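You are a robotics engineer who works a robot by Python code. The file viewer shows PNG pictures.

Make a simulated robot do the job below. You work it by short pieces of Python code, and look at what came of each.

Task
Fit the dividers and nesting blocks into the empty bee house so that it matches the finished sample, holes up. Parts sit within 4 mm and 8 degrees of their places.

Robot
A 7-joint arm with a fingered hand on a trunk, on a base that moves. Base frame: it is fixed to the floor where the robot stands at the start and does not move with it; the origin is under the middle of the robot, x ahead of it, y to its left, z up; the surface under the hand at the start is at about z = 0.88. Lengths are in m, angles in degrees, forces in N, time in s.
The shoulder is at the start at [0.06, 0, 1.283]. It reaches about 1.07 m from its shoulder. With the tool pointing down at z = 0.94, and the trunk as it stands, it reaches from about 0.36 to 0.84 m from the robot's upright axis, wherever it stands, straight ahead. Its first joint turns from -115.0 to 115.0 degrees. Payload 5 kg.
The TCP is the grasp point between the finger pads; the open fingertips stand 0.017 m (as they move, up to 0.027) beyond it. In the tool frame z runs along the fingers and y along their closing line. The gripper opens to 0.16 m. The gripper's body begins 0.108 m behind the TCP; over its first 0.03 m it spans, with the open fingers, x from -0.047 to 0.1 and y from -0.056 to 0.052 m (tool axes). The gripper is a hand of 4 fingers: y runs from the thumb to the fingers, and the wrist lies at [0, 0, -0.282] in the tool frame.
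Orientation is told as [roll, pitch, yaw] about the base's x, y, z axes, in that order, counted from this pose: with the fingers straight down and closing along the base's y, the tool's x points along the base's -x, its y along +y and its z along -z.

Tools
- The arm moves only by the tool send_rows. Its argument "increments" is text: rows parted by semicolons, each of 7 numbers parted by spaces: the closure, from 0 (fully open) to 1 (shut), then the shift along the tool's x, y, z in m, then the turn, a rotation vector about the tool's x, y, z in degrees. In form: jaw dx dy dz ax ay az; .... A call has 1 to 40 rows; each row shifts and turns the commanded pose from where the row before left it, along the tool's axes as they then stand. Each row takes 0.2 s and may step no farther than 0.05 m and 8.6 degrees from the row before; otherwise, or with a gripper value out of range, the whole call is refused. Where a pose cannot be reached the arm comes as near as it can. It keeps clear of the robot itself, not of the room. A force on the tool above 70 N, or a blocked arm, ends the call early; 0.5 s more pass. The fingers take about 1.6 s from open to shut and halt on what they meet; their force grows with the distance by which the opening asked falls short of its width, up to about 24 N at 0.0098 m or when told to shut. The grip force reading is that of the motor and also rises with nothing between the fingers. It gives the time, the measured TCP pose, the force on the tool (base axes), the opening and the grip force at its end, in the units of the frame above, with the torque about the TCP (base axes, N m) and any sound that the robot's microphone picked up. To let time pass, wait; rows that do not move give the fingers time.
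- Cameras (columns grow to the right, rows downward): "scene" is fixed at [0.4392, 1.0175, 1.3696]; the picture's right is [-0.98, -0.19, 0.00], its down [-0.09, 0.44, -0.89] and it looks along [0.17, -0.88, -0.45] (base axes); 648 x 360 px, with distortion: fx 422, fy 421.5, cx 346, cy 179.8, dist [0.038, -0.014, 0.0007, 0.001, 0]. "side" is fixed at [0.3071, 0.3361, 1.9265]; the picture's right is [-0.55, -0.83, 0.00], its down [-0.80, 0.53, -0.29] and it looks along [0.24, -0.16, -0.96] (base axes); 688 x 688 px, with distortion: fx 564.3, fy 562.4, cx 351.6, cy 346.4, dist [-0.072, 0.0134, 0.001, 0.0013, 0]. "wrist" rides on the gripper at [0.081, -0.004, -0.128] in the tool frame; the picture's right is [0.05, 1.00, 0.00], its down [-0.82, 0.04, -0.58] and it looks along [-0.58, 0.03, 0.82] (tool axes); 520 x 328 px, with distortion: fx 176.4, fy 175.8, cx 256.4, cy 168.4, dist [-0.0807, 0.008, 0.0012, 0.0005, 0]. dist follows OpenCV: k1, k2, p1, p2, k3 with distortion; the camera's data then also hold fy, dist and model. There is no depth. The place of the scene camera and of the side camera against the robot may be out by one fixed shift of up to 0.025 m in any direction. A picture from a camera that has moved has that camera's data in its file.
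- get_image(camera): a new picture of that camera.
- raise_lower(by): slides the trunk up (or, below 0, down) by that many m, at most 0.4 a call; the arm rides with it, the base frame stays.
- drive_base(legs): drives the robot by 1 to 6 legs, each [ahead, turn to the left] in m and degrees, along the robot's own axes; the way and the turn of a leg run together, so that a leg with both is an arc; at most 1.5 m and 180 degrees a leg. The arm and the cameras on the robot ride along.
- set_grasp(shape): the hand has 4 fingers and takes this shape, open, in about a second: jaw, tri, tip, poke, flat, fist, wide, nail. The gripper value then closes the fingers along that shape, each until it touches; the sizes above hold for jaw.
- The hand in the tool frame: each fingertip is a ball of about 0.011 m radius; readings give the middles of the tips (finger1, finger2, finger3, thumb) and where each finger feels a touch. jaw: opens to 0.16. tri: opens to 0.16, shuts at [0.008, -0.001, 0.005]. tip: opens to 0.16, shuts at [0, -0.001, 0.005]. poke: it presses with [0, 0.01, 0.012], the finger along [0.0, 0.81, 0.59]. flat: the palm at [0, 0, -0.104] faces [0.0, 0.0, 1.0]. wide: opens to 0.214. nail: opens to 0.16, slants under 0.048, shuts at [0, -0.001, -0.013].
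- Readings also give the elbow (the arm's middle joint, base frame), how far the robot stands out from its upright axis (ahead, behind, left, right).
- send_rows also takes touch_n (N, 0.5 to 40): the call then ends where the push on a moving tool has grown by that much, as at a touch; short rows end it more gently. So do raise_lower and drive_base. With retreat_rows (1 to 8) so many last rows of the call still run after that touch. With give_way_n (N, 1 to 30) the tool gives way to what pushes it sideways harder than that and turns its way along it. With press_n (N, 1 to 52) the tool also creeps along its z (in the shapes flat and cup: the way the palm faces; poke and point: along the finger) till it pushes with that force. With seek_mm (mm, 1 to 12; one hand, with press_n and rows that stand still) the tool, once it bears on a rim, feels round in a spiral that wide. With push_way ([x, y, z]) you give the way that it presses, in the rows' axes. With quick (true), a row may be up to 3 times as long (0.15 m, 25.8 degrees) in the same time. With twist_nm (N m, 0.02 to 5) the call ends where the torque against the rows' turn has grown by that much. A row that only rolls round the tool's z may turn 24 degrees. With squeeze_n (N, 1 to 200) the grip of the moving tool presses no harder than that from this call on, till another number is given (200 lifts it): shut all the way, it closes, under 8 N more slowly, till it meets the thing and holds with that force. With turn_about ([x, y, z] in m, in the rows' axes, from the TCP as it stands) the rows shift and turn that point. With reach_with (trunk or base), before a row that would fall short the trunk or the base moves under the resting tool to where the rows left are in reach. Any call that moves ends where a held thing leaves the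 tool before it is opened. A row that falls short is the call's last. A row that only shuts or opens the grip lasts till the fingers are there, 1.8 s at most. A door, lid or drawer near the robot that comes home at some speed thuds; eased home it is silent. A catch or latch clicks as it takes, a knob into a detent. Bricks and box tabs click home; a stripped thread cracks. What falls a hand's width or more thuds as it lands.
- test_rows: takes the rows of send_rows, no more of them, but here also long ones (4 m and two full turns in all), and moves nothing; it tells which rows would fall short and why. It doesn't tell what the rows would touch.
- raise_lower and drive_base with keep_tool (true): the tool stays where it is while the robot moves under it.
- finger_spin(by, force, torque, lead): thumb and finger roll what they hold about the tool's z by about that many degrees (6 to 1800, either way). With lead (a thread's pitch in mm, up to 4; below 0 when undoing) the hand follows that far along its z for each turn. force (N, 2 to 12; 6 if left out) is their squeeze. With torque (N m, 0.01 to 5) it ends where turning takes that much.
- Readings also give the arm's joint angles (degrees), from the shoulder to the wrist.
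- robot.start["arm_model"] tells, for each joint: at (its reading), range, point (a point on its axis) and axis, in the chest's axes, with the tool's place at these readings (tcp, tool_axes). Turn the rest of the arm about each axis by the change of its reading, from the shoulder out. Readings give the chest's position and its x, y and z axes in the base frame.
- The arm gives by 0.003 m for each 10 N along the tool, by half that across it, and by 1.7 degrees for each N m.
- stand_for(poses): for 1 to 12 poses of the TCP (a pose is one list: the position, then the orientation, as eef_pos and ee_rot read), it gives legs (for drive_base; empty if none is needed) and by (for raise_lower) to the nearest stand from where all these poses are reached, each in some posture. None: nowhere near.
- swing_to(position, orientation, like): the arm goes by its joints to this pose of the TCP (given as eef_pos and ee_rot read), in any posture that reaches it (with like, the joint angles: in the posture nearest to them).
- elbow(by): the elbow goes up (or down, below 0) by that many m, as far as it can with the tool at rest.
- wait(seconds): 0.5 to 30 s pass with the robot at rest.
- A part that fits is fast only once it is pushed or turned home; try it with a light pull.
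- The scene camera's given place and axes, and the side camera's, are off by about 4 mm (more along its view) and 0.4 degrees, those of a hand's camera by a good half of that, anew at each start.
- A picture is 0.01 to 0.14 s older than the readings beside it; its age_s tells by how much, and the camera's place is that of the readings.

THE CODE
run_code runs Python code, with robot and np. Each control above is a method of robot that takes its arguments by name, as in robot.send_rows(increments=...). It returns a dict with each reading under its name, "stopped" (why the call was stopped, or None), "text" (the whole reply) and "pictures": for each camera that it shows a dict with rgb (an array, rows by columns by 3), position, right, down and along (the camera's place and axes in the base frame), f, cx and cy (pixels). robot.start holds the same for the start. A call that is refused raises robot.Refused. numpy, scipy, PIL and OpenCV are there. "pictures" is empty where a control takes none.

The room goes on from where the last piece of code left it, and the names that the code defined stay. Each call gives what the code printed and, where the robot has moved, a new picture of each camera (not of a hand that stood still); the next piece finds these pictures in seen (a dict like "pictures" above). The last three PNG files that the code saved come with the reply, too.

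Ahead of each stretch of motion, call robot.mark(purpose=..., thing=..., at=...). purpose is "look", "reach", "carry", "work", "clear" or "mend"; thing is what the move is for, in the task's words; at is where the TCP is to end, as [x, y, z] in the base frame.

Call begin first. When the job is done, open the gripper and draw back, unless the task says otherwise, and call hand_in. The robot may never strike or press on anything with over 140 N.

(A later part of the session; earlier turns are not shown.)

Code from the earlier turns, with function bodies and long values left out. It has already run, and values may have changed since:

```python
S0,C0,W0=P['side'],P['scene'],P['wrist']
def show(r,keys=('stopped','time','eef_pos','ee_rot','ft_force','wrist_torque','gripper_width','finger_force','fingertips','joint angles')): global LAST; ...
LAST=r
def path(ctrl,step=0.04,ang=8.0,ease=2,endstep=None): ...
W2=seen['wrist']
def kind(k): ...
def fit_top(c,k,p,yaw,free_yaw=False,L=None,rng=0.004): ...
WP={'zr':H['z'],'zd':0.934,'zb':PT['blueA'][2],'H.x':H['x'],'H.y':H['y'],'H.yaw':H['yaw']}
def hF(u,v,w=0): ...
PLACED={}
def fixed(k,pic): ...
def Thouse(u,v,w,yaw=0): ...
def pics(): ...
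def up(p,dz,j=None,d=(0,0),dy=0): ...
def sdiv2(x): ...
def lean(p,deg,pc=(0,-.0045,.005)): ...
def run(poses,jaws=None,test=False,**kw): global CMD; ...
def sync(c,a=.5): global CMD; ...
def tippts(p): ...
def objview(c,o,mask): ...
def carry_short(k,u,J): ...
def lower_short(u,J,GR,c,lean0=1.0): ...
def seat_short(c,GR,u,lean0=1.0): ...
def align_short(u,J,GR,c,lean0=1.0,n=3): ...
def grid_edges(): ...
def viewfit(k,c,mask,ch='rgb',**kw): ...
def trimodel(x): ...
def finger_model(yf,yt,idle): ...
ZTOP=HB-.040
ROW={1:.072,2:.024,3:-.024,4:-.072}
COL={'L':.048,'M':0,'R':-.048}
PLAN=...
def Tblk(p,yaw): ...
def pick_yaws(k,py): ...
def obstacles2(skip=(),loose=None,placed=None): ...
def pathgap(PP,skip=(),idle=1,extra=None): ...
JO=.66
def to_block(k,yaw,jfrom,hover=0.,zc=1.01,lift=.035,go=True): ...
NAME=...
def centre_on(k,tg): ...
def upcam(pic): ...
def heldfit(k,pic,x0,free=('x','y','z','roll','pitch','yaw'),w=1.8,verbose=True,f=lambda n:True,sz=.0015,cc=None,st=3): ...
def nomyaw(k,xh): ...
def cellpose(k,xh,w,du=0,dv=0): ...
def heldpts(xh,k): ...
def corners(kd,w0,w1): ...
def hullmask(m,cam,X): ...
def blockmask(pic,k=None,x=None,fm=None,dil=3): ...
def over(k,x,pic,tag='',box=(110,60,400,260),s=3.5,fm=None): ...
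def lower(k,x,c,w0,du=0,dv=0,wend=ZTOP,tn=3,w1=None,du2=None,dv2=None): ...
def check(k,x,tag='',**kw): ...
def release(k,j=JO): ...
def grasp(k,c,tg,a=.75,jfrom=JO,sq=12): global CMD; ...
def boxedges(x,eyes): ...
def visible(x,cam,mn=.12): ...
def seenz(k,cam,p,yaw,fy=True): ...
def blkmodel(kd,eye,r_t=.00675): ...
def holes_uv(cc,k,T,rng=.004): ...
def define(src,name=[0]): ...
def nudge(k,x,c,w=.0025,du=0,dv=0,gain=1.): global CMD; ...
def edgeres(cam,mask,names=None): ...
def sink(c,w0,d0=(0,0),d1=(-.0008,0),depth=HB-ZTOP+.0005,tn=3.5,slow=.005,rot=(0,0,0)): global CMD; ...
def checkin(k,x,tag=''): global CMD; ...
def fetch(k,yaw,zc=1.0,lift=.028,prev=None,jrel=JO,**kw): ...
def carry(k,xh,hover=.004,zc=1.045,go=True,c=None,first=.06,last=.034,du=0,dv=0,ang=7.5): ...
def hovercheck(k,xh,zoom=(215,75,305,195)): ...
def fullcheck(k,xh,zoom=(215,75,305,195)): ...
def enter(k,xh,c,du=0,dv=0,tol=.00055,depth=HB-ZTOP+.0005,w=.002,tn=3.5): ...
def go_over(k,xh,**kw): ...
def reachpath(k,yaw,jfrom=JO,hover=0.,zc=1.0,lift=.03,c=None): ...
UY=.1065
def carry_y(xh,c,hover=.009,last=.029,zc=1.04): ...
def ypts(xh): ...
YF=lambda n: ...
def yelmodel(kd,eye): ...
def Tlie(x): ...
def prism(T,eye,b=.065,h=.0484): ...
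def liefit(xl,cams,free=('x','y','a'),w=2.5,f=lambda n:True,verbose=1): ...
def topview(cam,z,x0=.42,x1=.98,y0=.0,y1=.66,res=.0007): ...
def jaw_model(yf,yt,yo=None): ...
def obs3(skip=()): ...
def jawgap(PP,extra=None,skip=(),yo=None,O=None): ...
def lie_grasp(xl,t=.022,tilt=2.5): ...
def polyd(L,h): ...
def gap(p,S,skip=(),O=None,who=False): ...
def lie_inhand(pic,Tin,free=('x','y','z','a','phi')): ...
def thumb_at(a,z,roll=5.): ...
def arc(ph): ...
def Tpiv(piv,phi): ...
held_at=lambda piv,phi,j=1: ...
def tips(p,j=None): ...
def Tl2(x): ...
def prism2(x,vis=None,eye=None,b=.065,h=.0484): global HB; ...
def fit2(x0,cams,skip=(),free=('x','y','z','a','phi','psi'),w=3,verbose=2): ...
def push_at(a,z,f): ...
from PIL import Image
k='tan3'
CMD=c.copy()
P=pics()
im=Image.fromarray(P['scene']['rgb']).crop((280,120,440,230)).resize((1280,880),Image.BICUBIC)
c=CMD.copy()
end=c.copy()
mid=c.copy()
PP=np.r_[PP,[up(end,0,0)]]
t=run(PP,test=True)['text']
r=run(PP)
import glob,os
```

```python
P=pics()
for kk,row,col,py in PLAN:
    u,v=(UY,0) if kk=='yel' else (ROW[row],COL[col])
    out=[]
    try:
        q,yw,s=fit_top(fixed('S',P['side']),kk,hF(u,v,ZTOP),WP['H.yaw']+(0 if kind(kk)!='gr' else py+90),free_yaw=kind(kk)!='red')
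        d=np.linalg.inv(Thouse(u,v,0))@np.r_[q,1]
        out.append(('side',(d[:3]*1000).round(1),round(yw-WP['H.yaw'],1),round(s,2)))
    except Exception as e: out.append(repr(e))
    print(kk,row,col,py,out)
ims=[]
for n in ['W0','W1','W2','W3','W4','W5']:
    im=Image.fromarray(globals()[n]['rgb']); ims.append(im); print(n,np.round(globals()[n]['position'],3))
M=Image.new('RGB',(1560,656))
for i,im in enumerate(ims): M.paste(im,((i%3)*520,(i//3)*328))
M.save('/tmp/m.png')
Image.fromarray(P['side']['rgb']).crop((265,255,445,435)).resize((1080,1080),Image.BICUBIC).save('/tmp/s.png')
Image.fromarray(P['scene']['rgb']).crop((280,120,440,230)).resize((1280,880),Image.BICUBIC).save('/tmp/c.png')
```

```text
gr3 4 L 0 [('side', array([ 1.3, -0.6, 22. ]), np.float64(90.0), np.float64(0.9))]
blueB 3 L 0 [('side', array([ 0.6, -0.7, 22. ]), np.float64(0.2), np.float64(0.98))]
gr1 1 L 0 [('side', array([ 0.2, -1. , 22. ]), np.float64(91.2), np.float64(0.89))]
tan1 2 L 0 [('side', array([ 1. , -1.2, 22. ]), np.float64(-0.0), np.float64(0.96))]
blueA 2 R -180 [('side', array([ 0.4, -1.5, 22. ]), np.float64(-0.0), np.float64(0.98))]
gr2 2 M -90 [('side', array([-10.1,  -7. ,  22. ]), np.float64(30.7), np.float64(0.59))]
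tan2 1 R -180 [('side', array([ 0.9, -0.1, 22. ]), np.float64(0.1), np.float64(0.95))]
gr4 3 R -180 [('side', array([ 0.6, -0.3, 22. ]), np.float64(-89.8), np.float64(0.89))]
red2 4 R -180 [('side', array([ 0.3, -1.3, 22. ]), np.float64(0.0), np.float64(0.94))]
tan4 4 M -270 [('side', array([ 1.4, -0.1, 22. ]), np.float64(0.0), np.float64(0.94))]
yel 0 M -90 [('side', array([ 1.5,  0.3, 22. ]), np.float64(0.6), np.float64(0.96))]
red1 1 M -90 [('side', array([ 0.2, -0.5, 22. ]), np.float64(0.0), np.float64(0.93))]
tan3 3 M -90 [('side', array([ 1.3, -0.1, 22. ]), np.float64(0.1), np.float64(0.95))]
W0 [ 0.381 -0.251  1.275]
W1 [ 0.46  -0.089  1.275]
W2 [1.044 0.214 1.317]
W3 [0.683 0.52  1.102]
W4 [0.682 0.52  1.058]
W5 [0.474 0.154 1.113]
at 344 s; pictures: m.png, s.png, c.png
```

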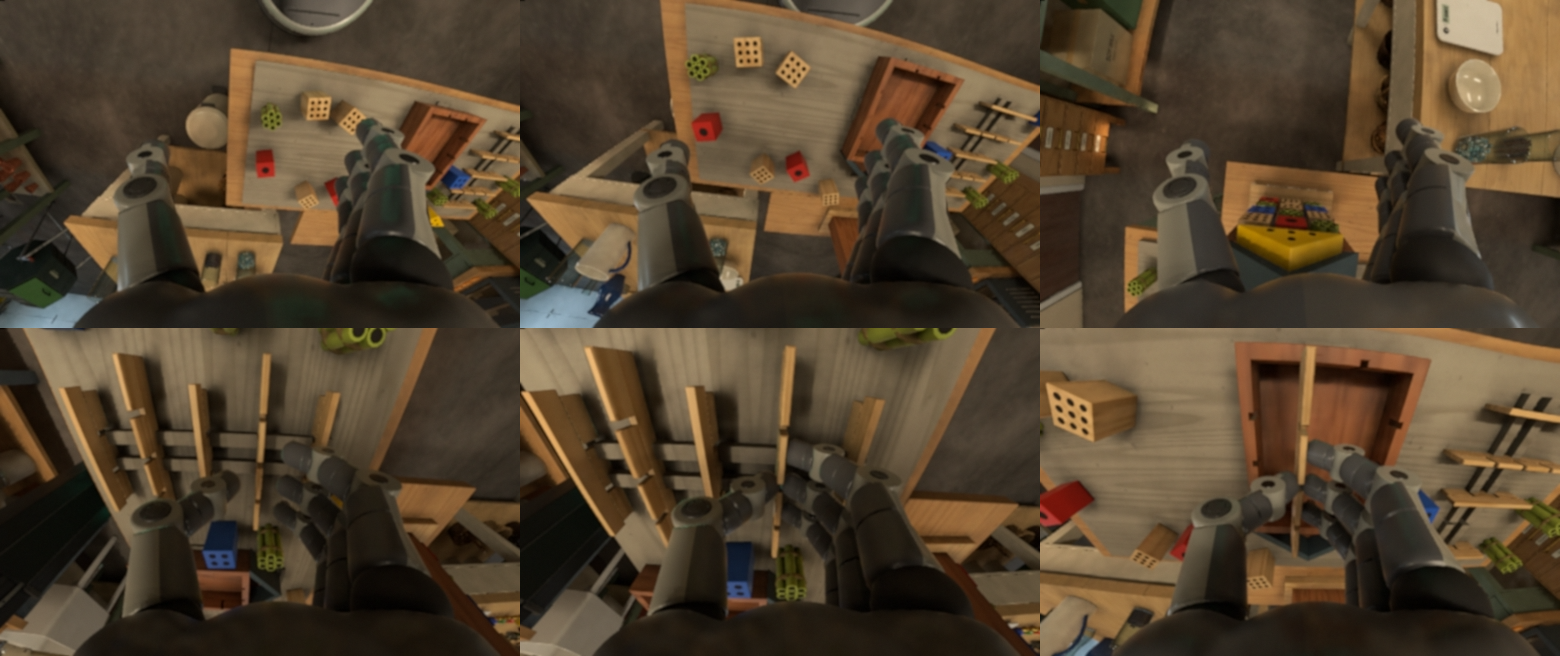

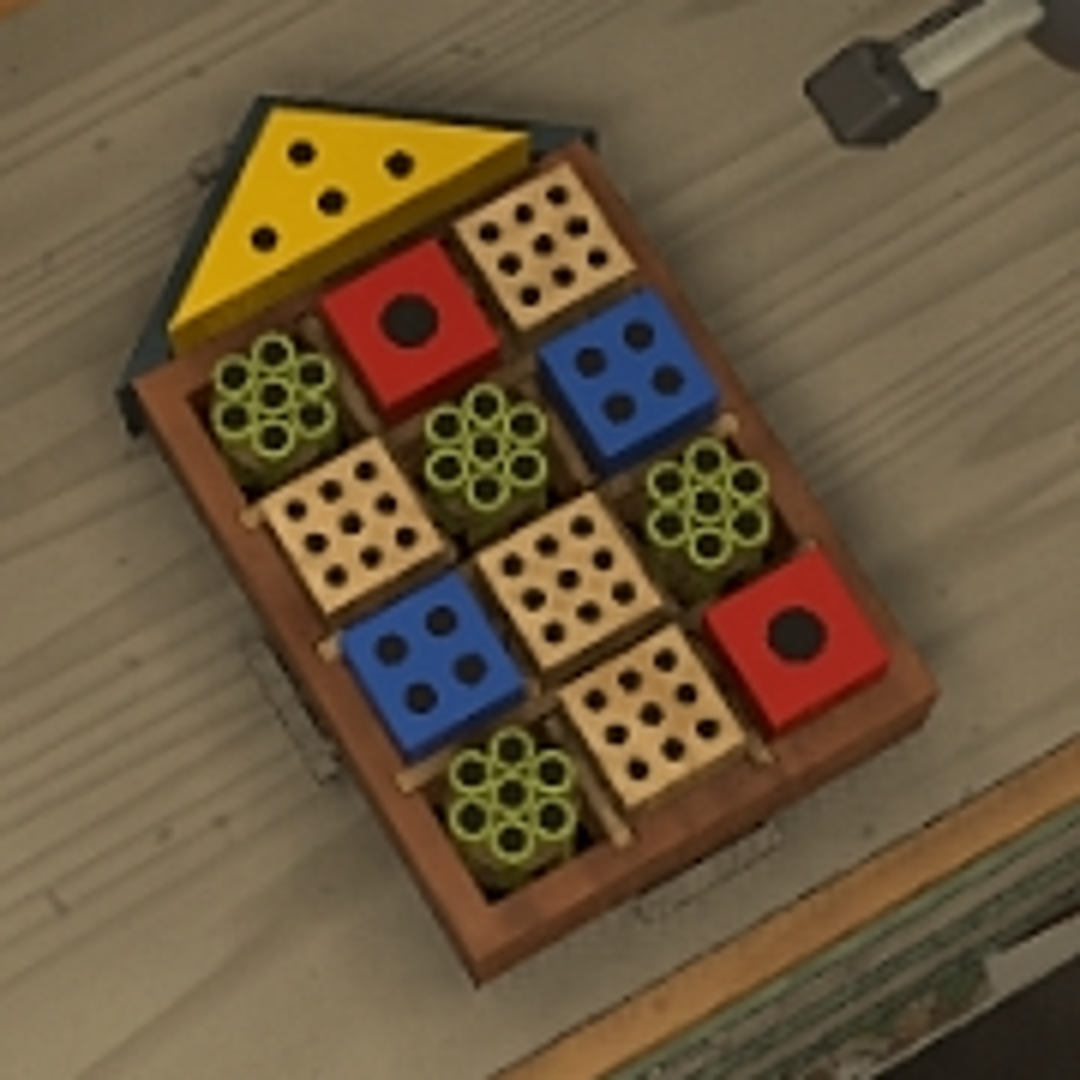

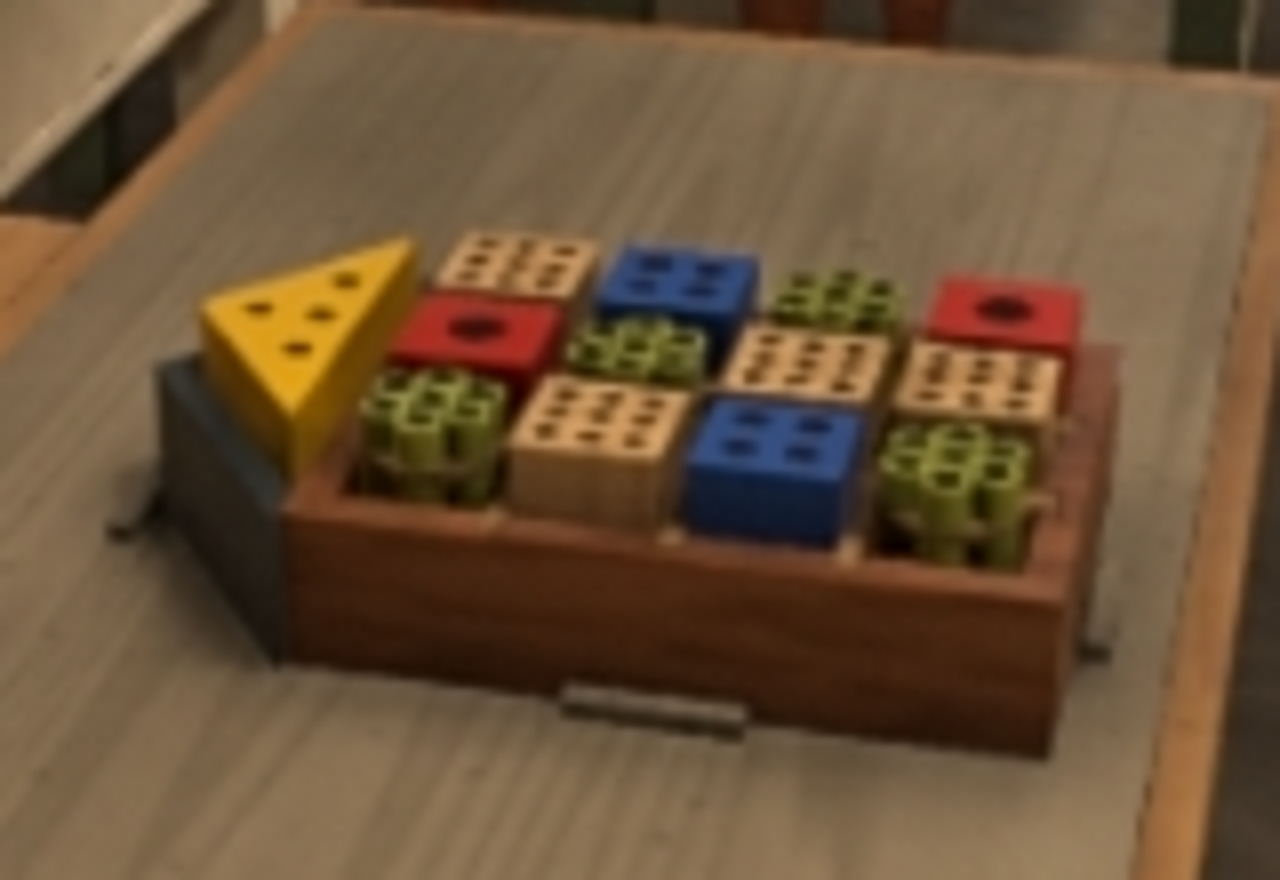

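```python
S_=fixed('S',P['side']); C_=fixed('C',P['scene'])
for kk,row,col,py in PLAN:
    u,v=(UY,0) if kk=='yel' else (ROW[row],COL[col])
    y0=WP['H.yaw']+(90 if kind(kk)=='gr' else 0)
    q,yw,s=fit_top(S_,kk,hF(u,v,ZTOP),y0,free_yaw=kind(kk)!='red')
    d=np.linalg.inv(Thouse(u,v,0))@np.r_[q,1]
    print(kk,row,col,(d[:2]*1000).round(1),round(yw-y0,1),round(s,2),'| scene',seenz(kk,C_,hF(u,v,ZTOP),y0,fy=kind(kk)!='red'))
print({n:(np.round(W2[n],3) if n!='rgb' else 0) for n in W2 if n not in('model',)})
Image.fromarray(W2['rgb']).crop((185,170,325,280)).rotate(180).resize((1260,990),Image.BICUBIC).save('/tmp/m.png')
Image.fromarray(P['scene']['rgb']).crop((140,50,260,220)).resize((720,1020),Image.BICUBIC).save('/tmp/c.png')
A=np.array(S0['rgb']).astype(int); B=P['side']['rgb'].astype(int)
Image.fromarray(np.hstack([S0['rgb'],P['side']['rgb']])).save('/tmp/s.png')
```

```text
gr3 4 L [ 1.3 -0.6] -0.0 0.9 | scene (array([-70.7,  48.1,  22.8]), np.float64(-0.4), np.float64(0.77))
blueB 3 L [ 0.6 -0.7] 0.2 0.98 | scene (array([-23.5,  48.1,  22.8]), np.float64(0.3), np.float64(0.85))
gr1 1 L [ 0.2 -1. ] 1.2 0.89 | scene (array([72.1, 48. , 23.1]), np.float64(1.6), np.float64(0.73))
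tan1 2 L [ 1.  -1.2] -0.0 0.96 | scene (array([24.7, 48.2, 23.1]), np.float64(-0.0), np.float64(0.86))
blueA 2 R [ 0.4 -1.5] -0.0 0.98 | scene (array([ 24.2, -48. ,  23.3]), np.float64(0.4), np.float64(0.79))
gr2 2 M [ 1.5 -0.1] 0.6 0.88 | scene (array([25.4,  0.3, 22.9]), np.float64(0.3), np.float64(0.64))
tan2 1 R [ 0.9 -0.1] 0.1 0.95 | scene (array([ 72.9, -47.8,  22.6]), np.float64(0.8), np.float64(0.77))
gr4 3 R [ 0.6 -0.3] 0.3 0.9 | scene (array([-23.4, -47.9,  22.6]), np.float64(-0.6), np.float64(0.75))
red2 4 R [ 0.3 -1.3] 0.0 0.94 | scene (array([-71.8, -48. ,  23.1]), np.float64(0.0), np.float64(0.92))
tan4 4 M [ 1.4 -0.1] 0.0 0.94 | scene (array([-70.6,   0.2,  22.6]), np.float64(0.4), np.float64(0.77))
yel 0 M [1.5 0.3] 0.6 0.96 | scene (array([108. ,   0.5,  22.4]), np.float64(0.9), np.float64(0.92))
red1 1 M [ 0.2 -0.5] 0.0 0.93 | scene (array([72. , -0. , 22.8]), np.float64(0.0), np.float64(0.94))
tan3 3 M [ 1.3 -0.1] 0.1 0.95 | scene (array([-22.8,   0.2,  22.7]), np.float64(-0.5), np.float64(0.8))
{'position': array([1.044, 0.214, 1.317]), 'right': array([ 0.044, -0.999,  0.032]), 'down': array([-0.999, -0.044,  0.003]), 'along': array([-0.001, -0.032, -1.   ]), 'f': np.float64(176.4), 'cx': np.float64(256.4), 'cy': np.float64(168.4), 'fy': np.float64(175.8), 'dist': array([-0.081,  0.008,  0.001,  0.   ,  0.   ]), 'age_s': np.float64(0.024), 'rgb': 0}
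at 344 s; pictures: m.png, c.png, s.png
```

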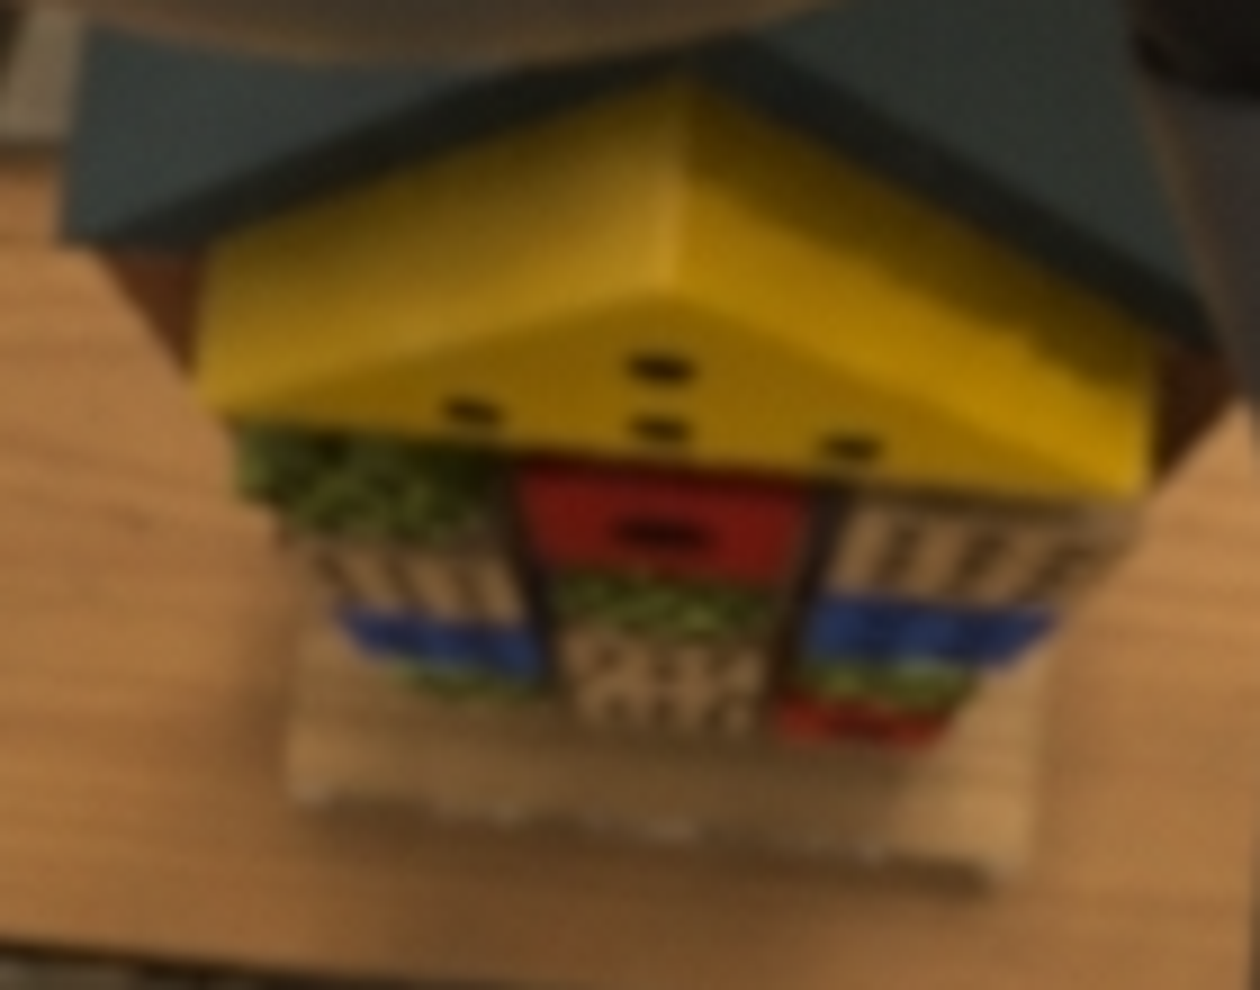

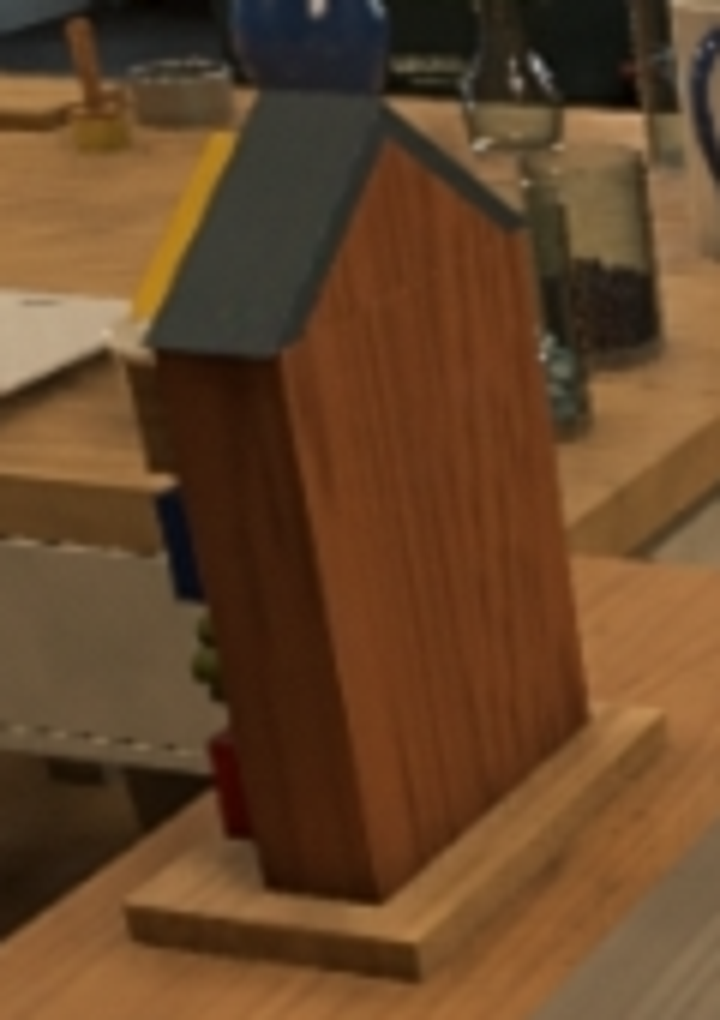

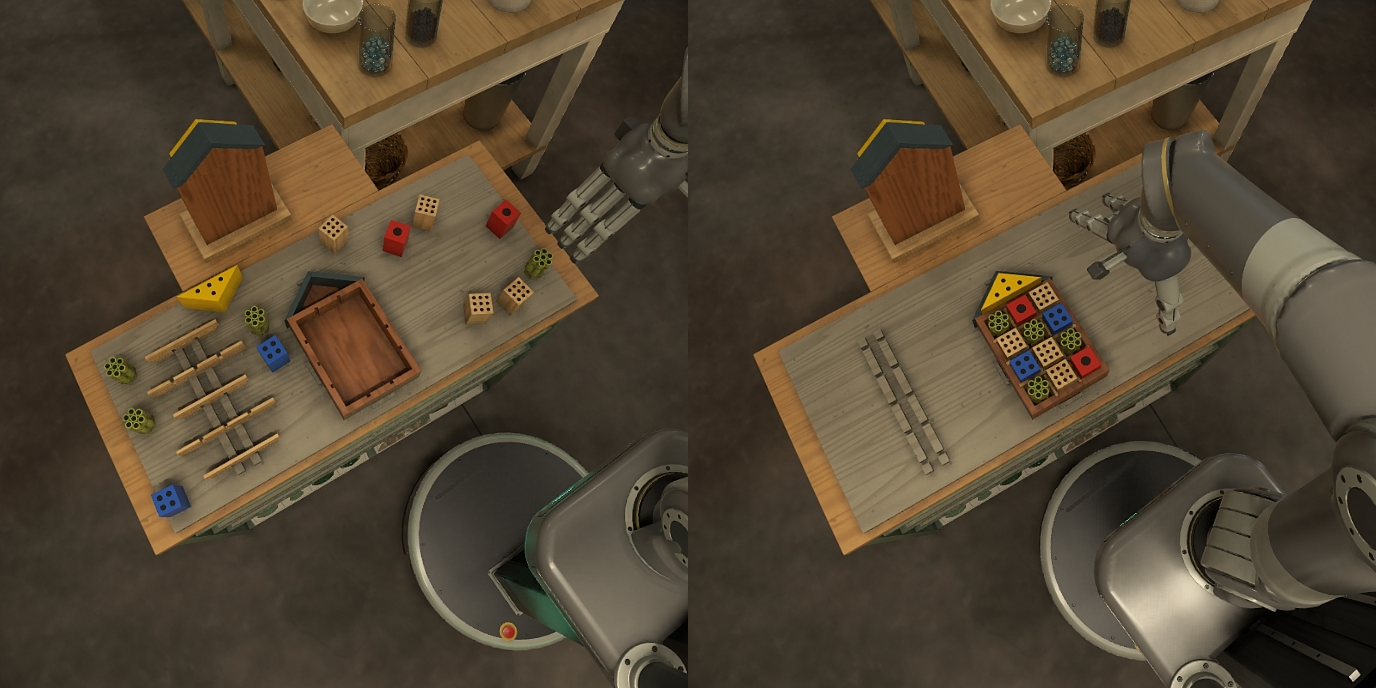

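Request:
hand_in()

```text
Handed in.
```

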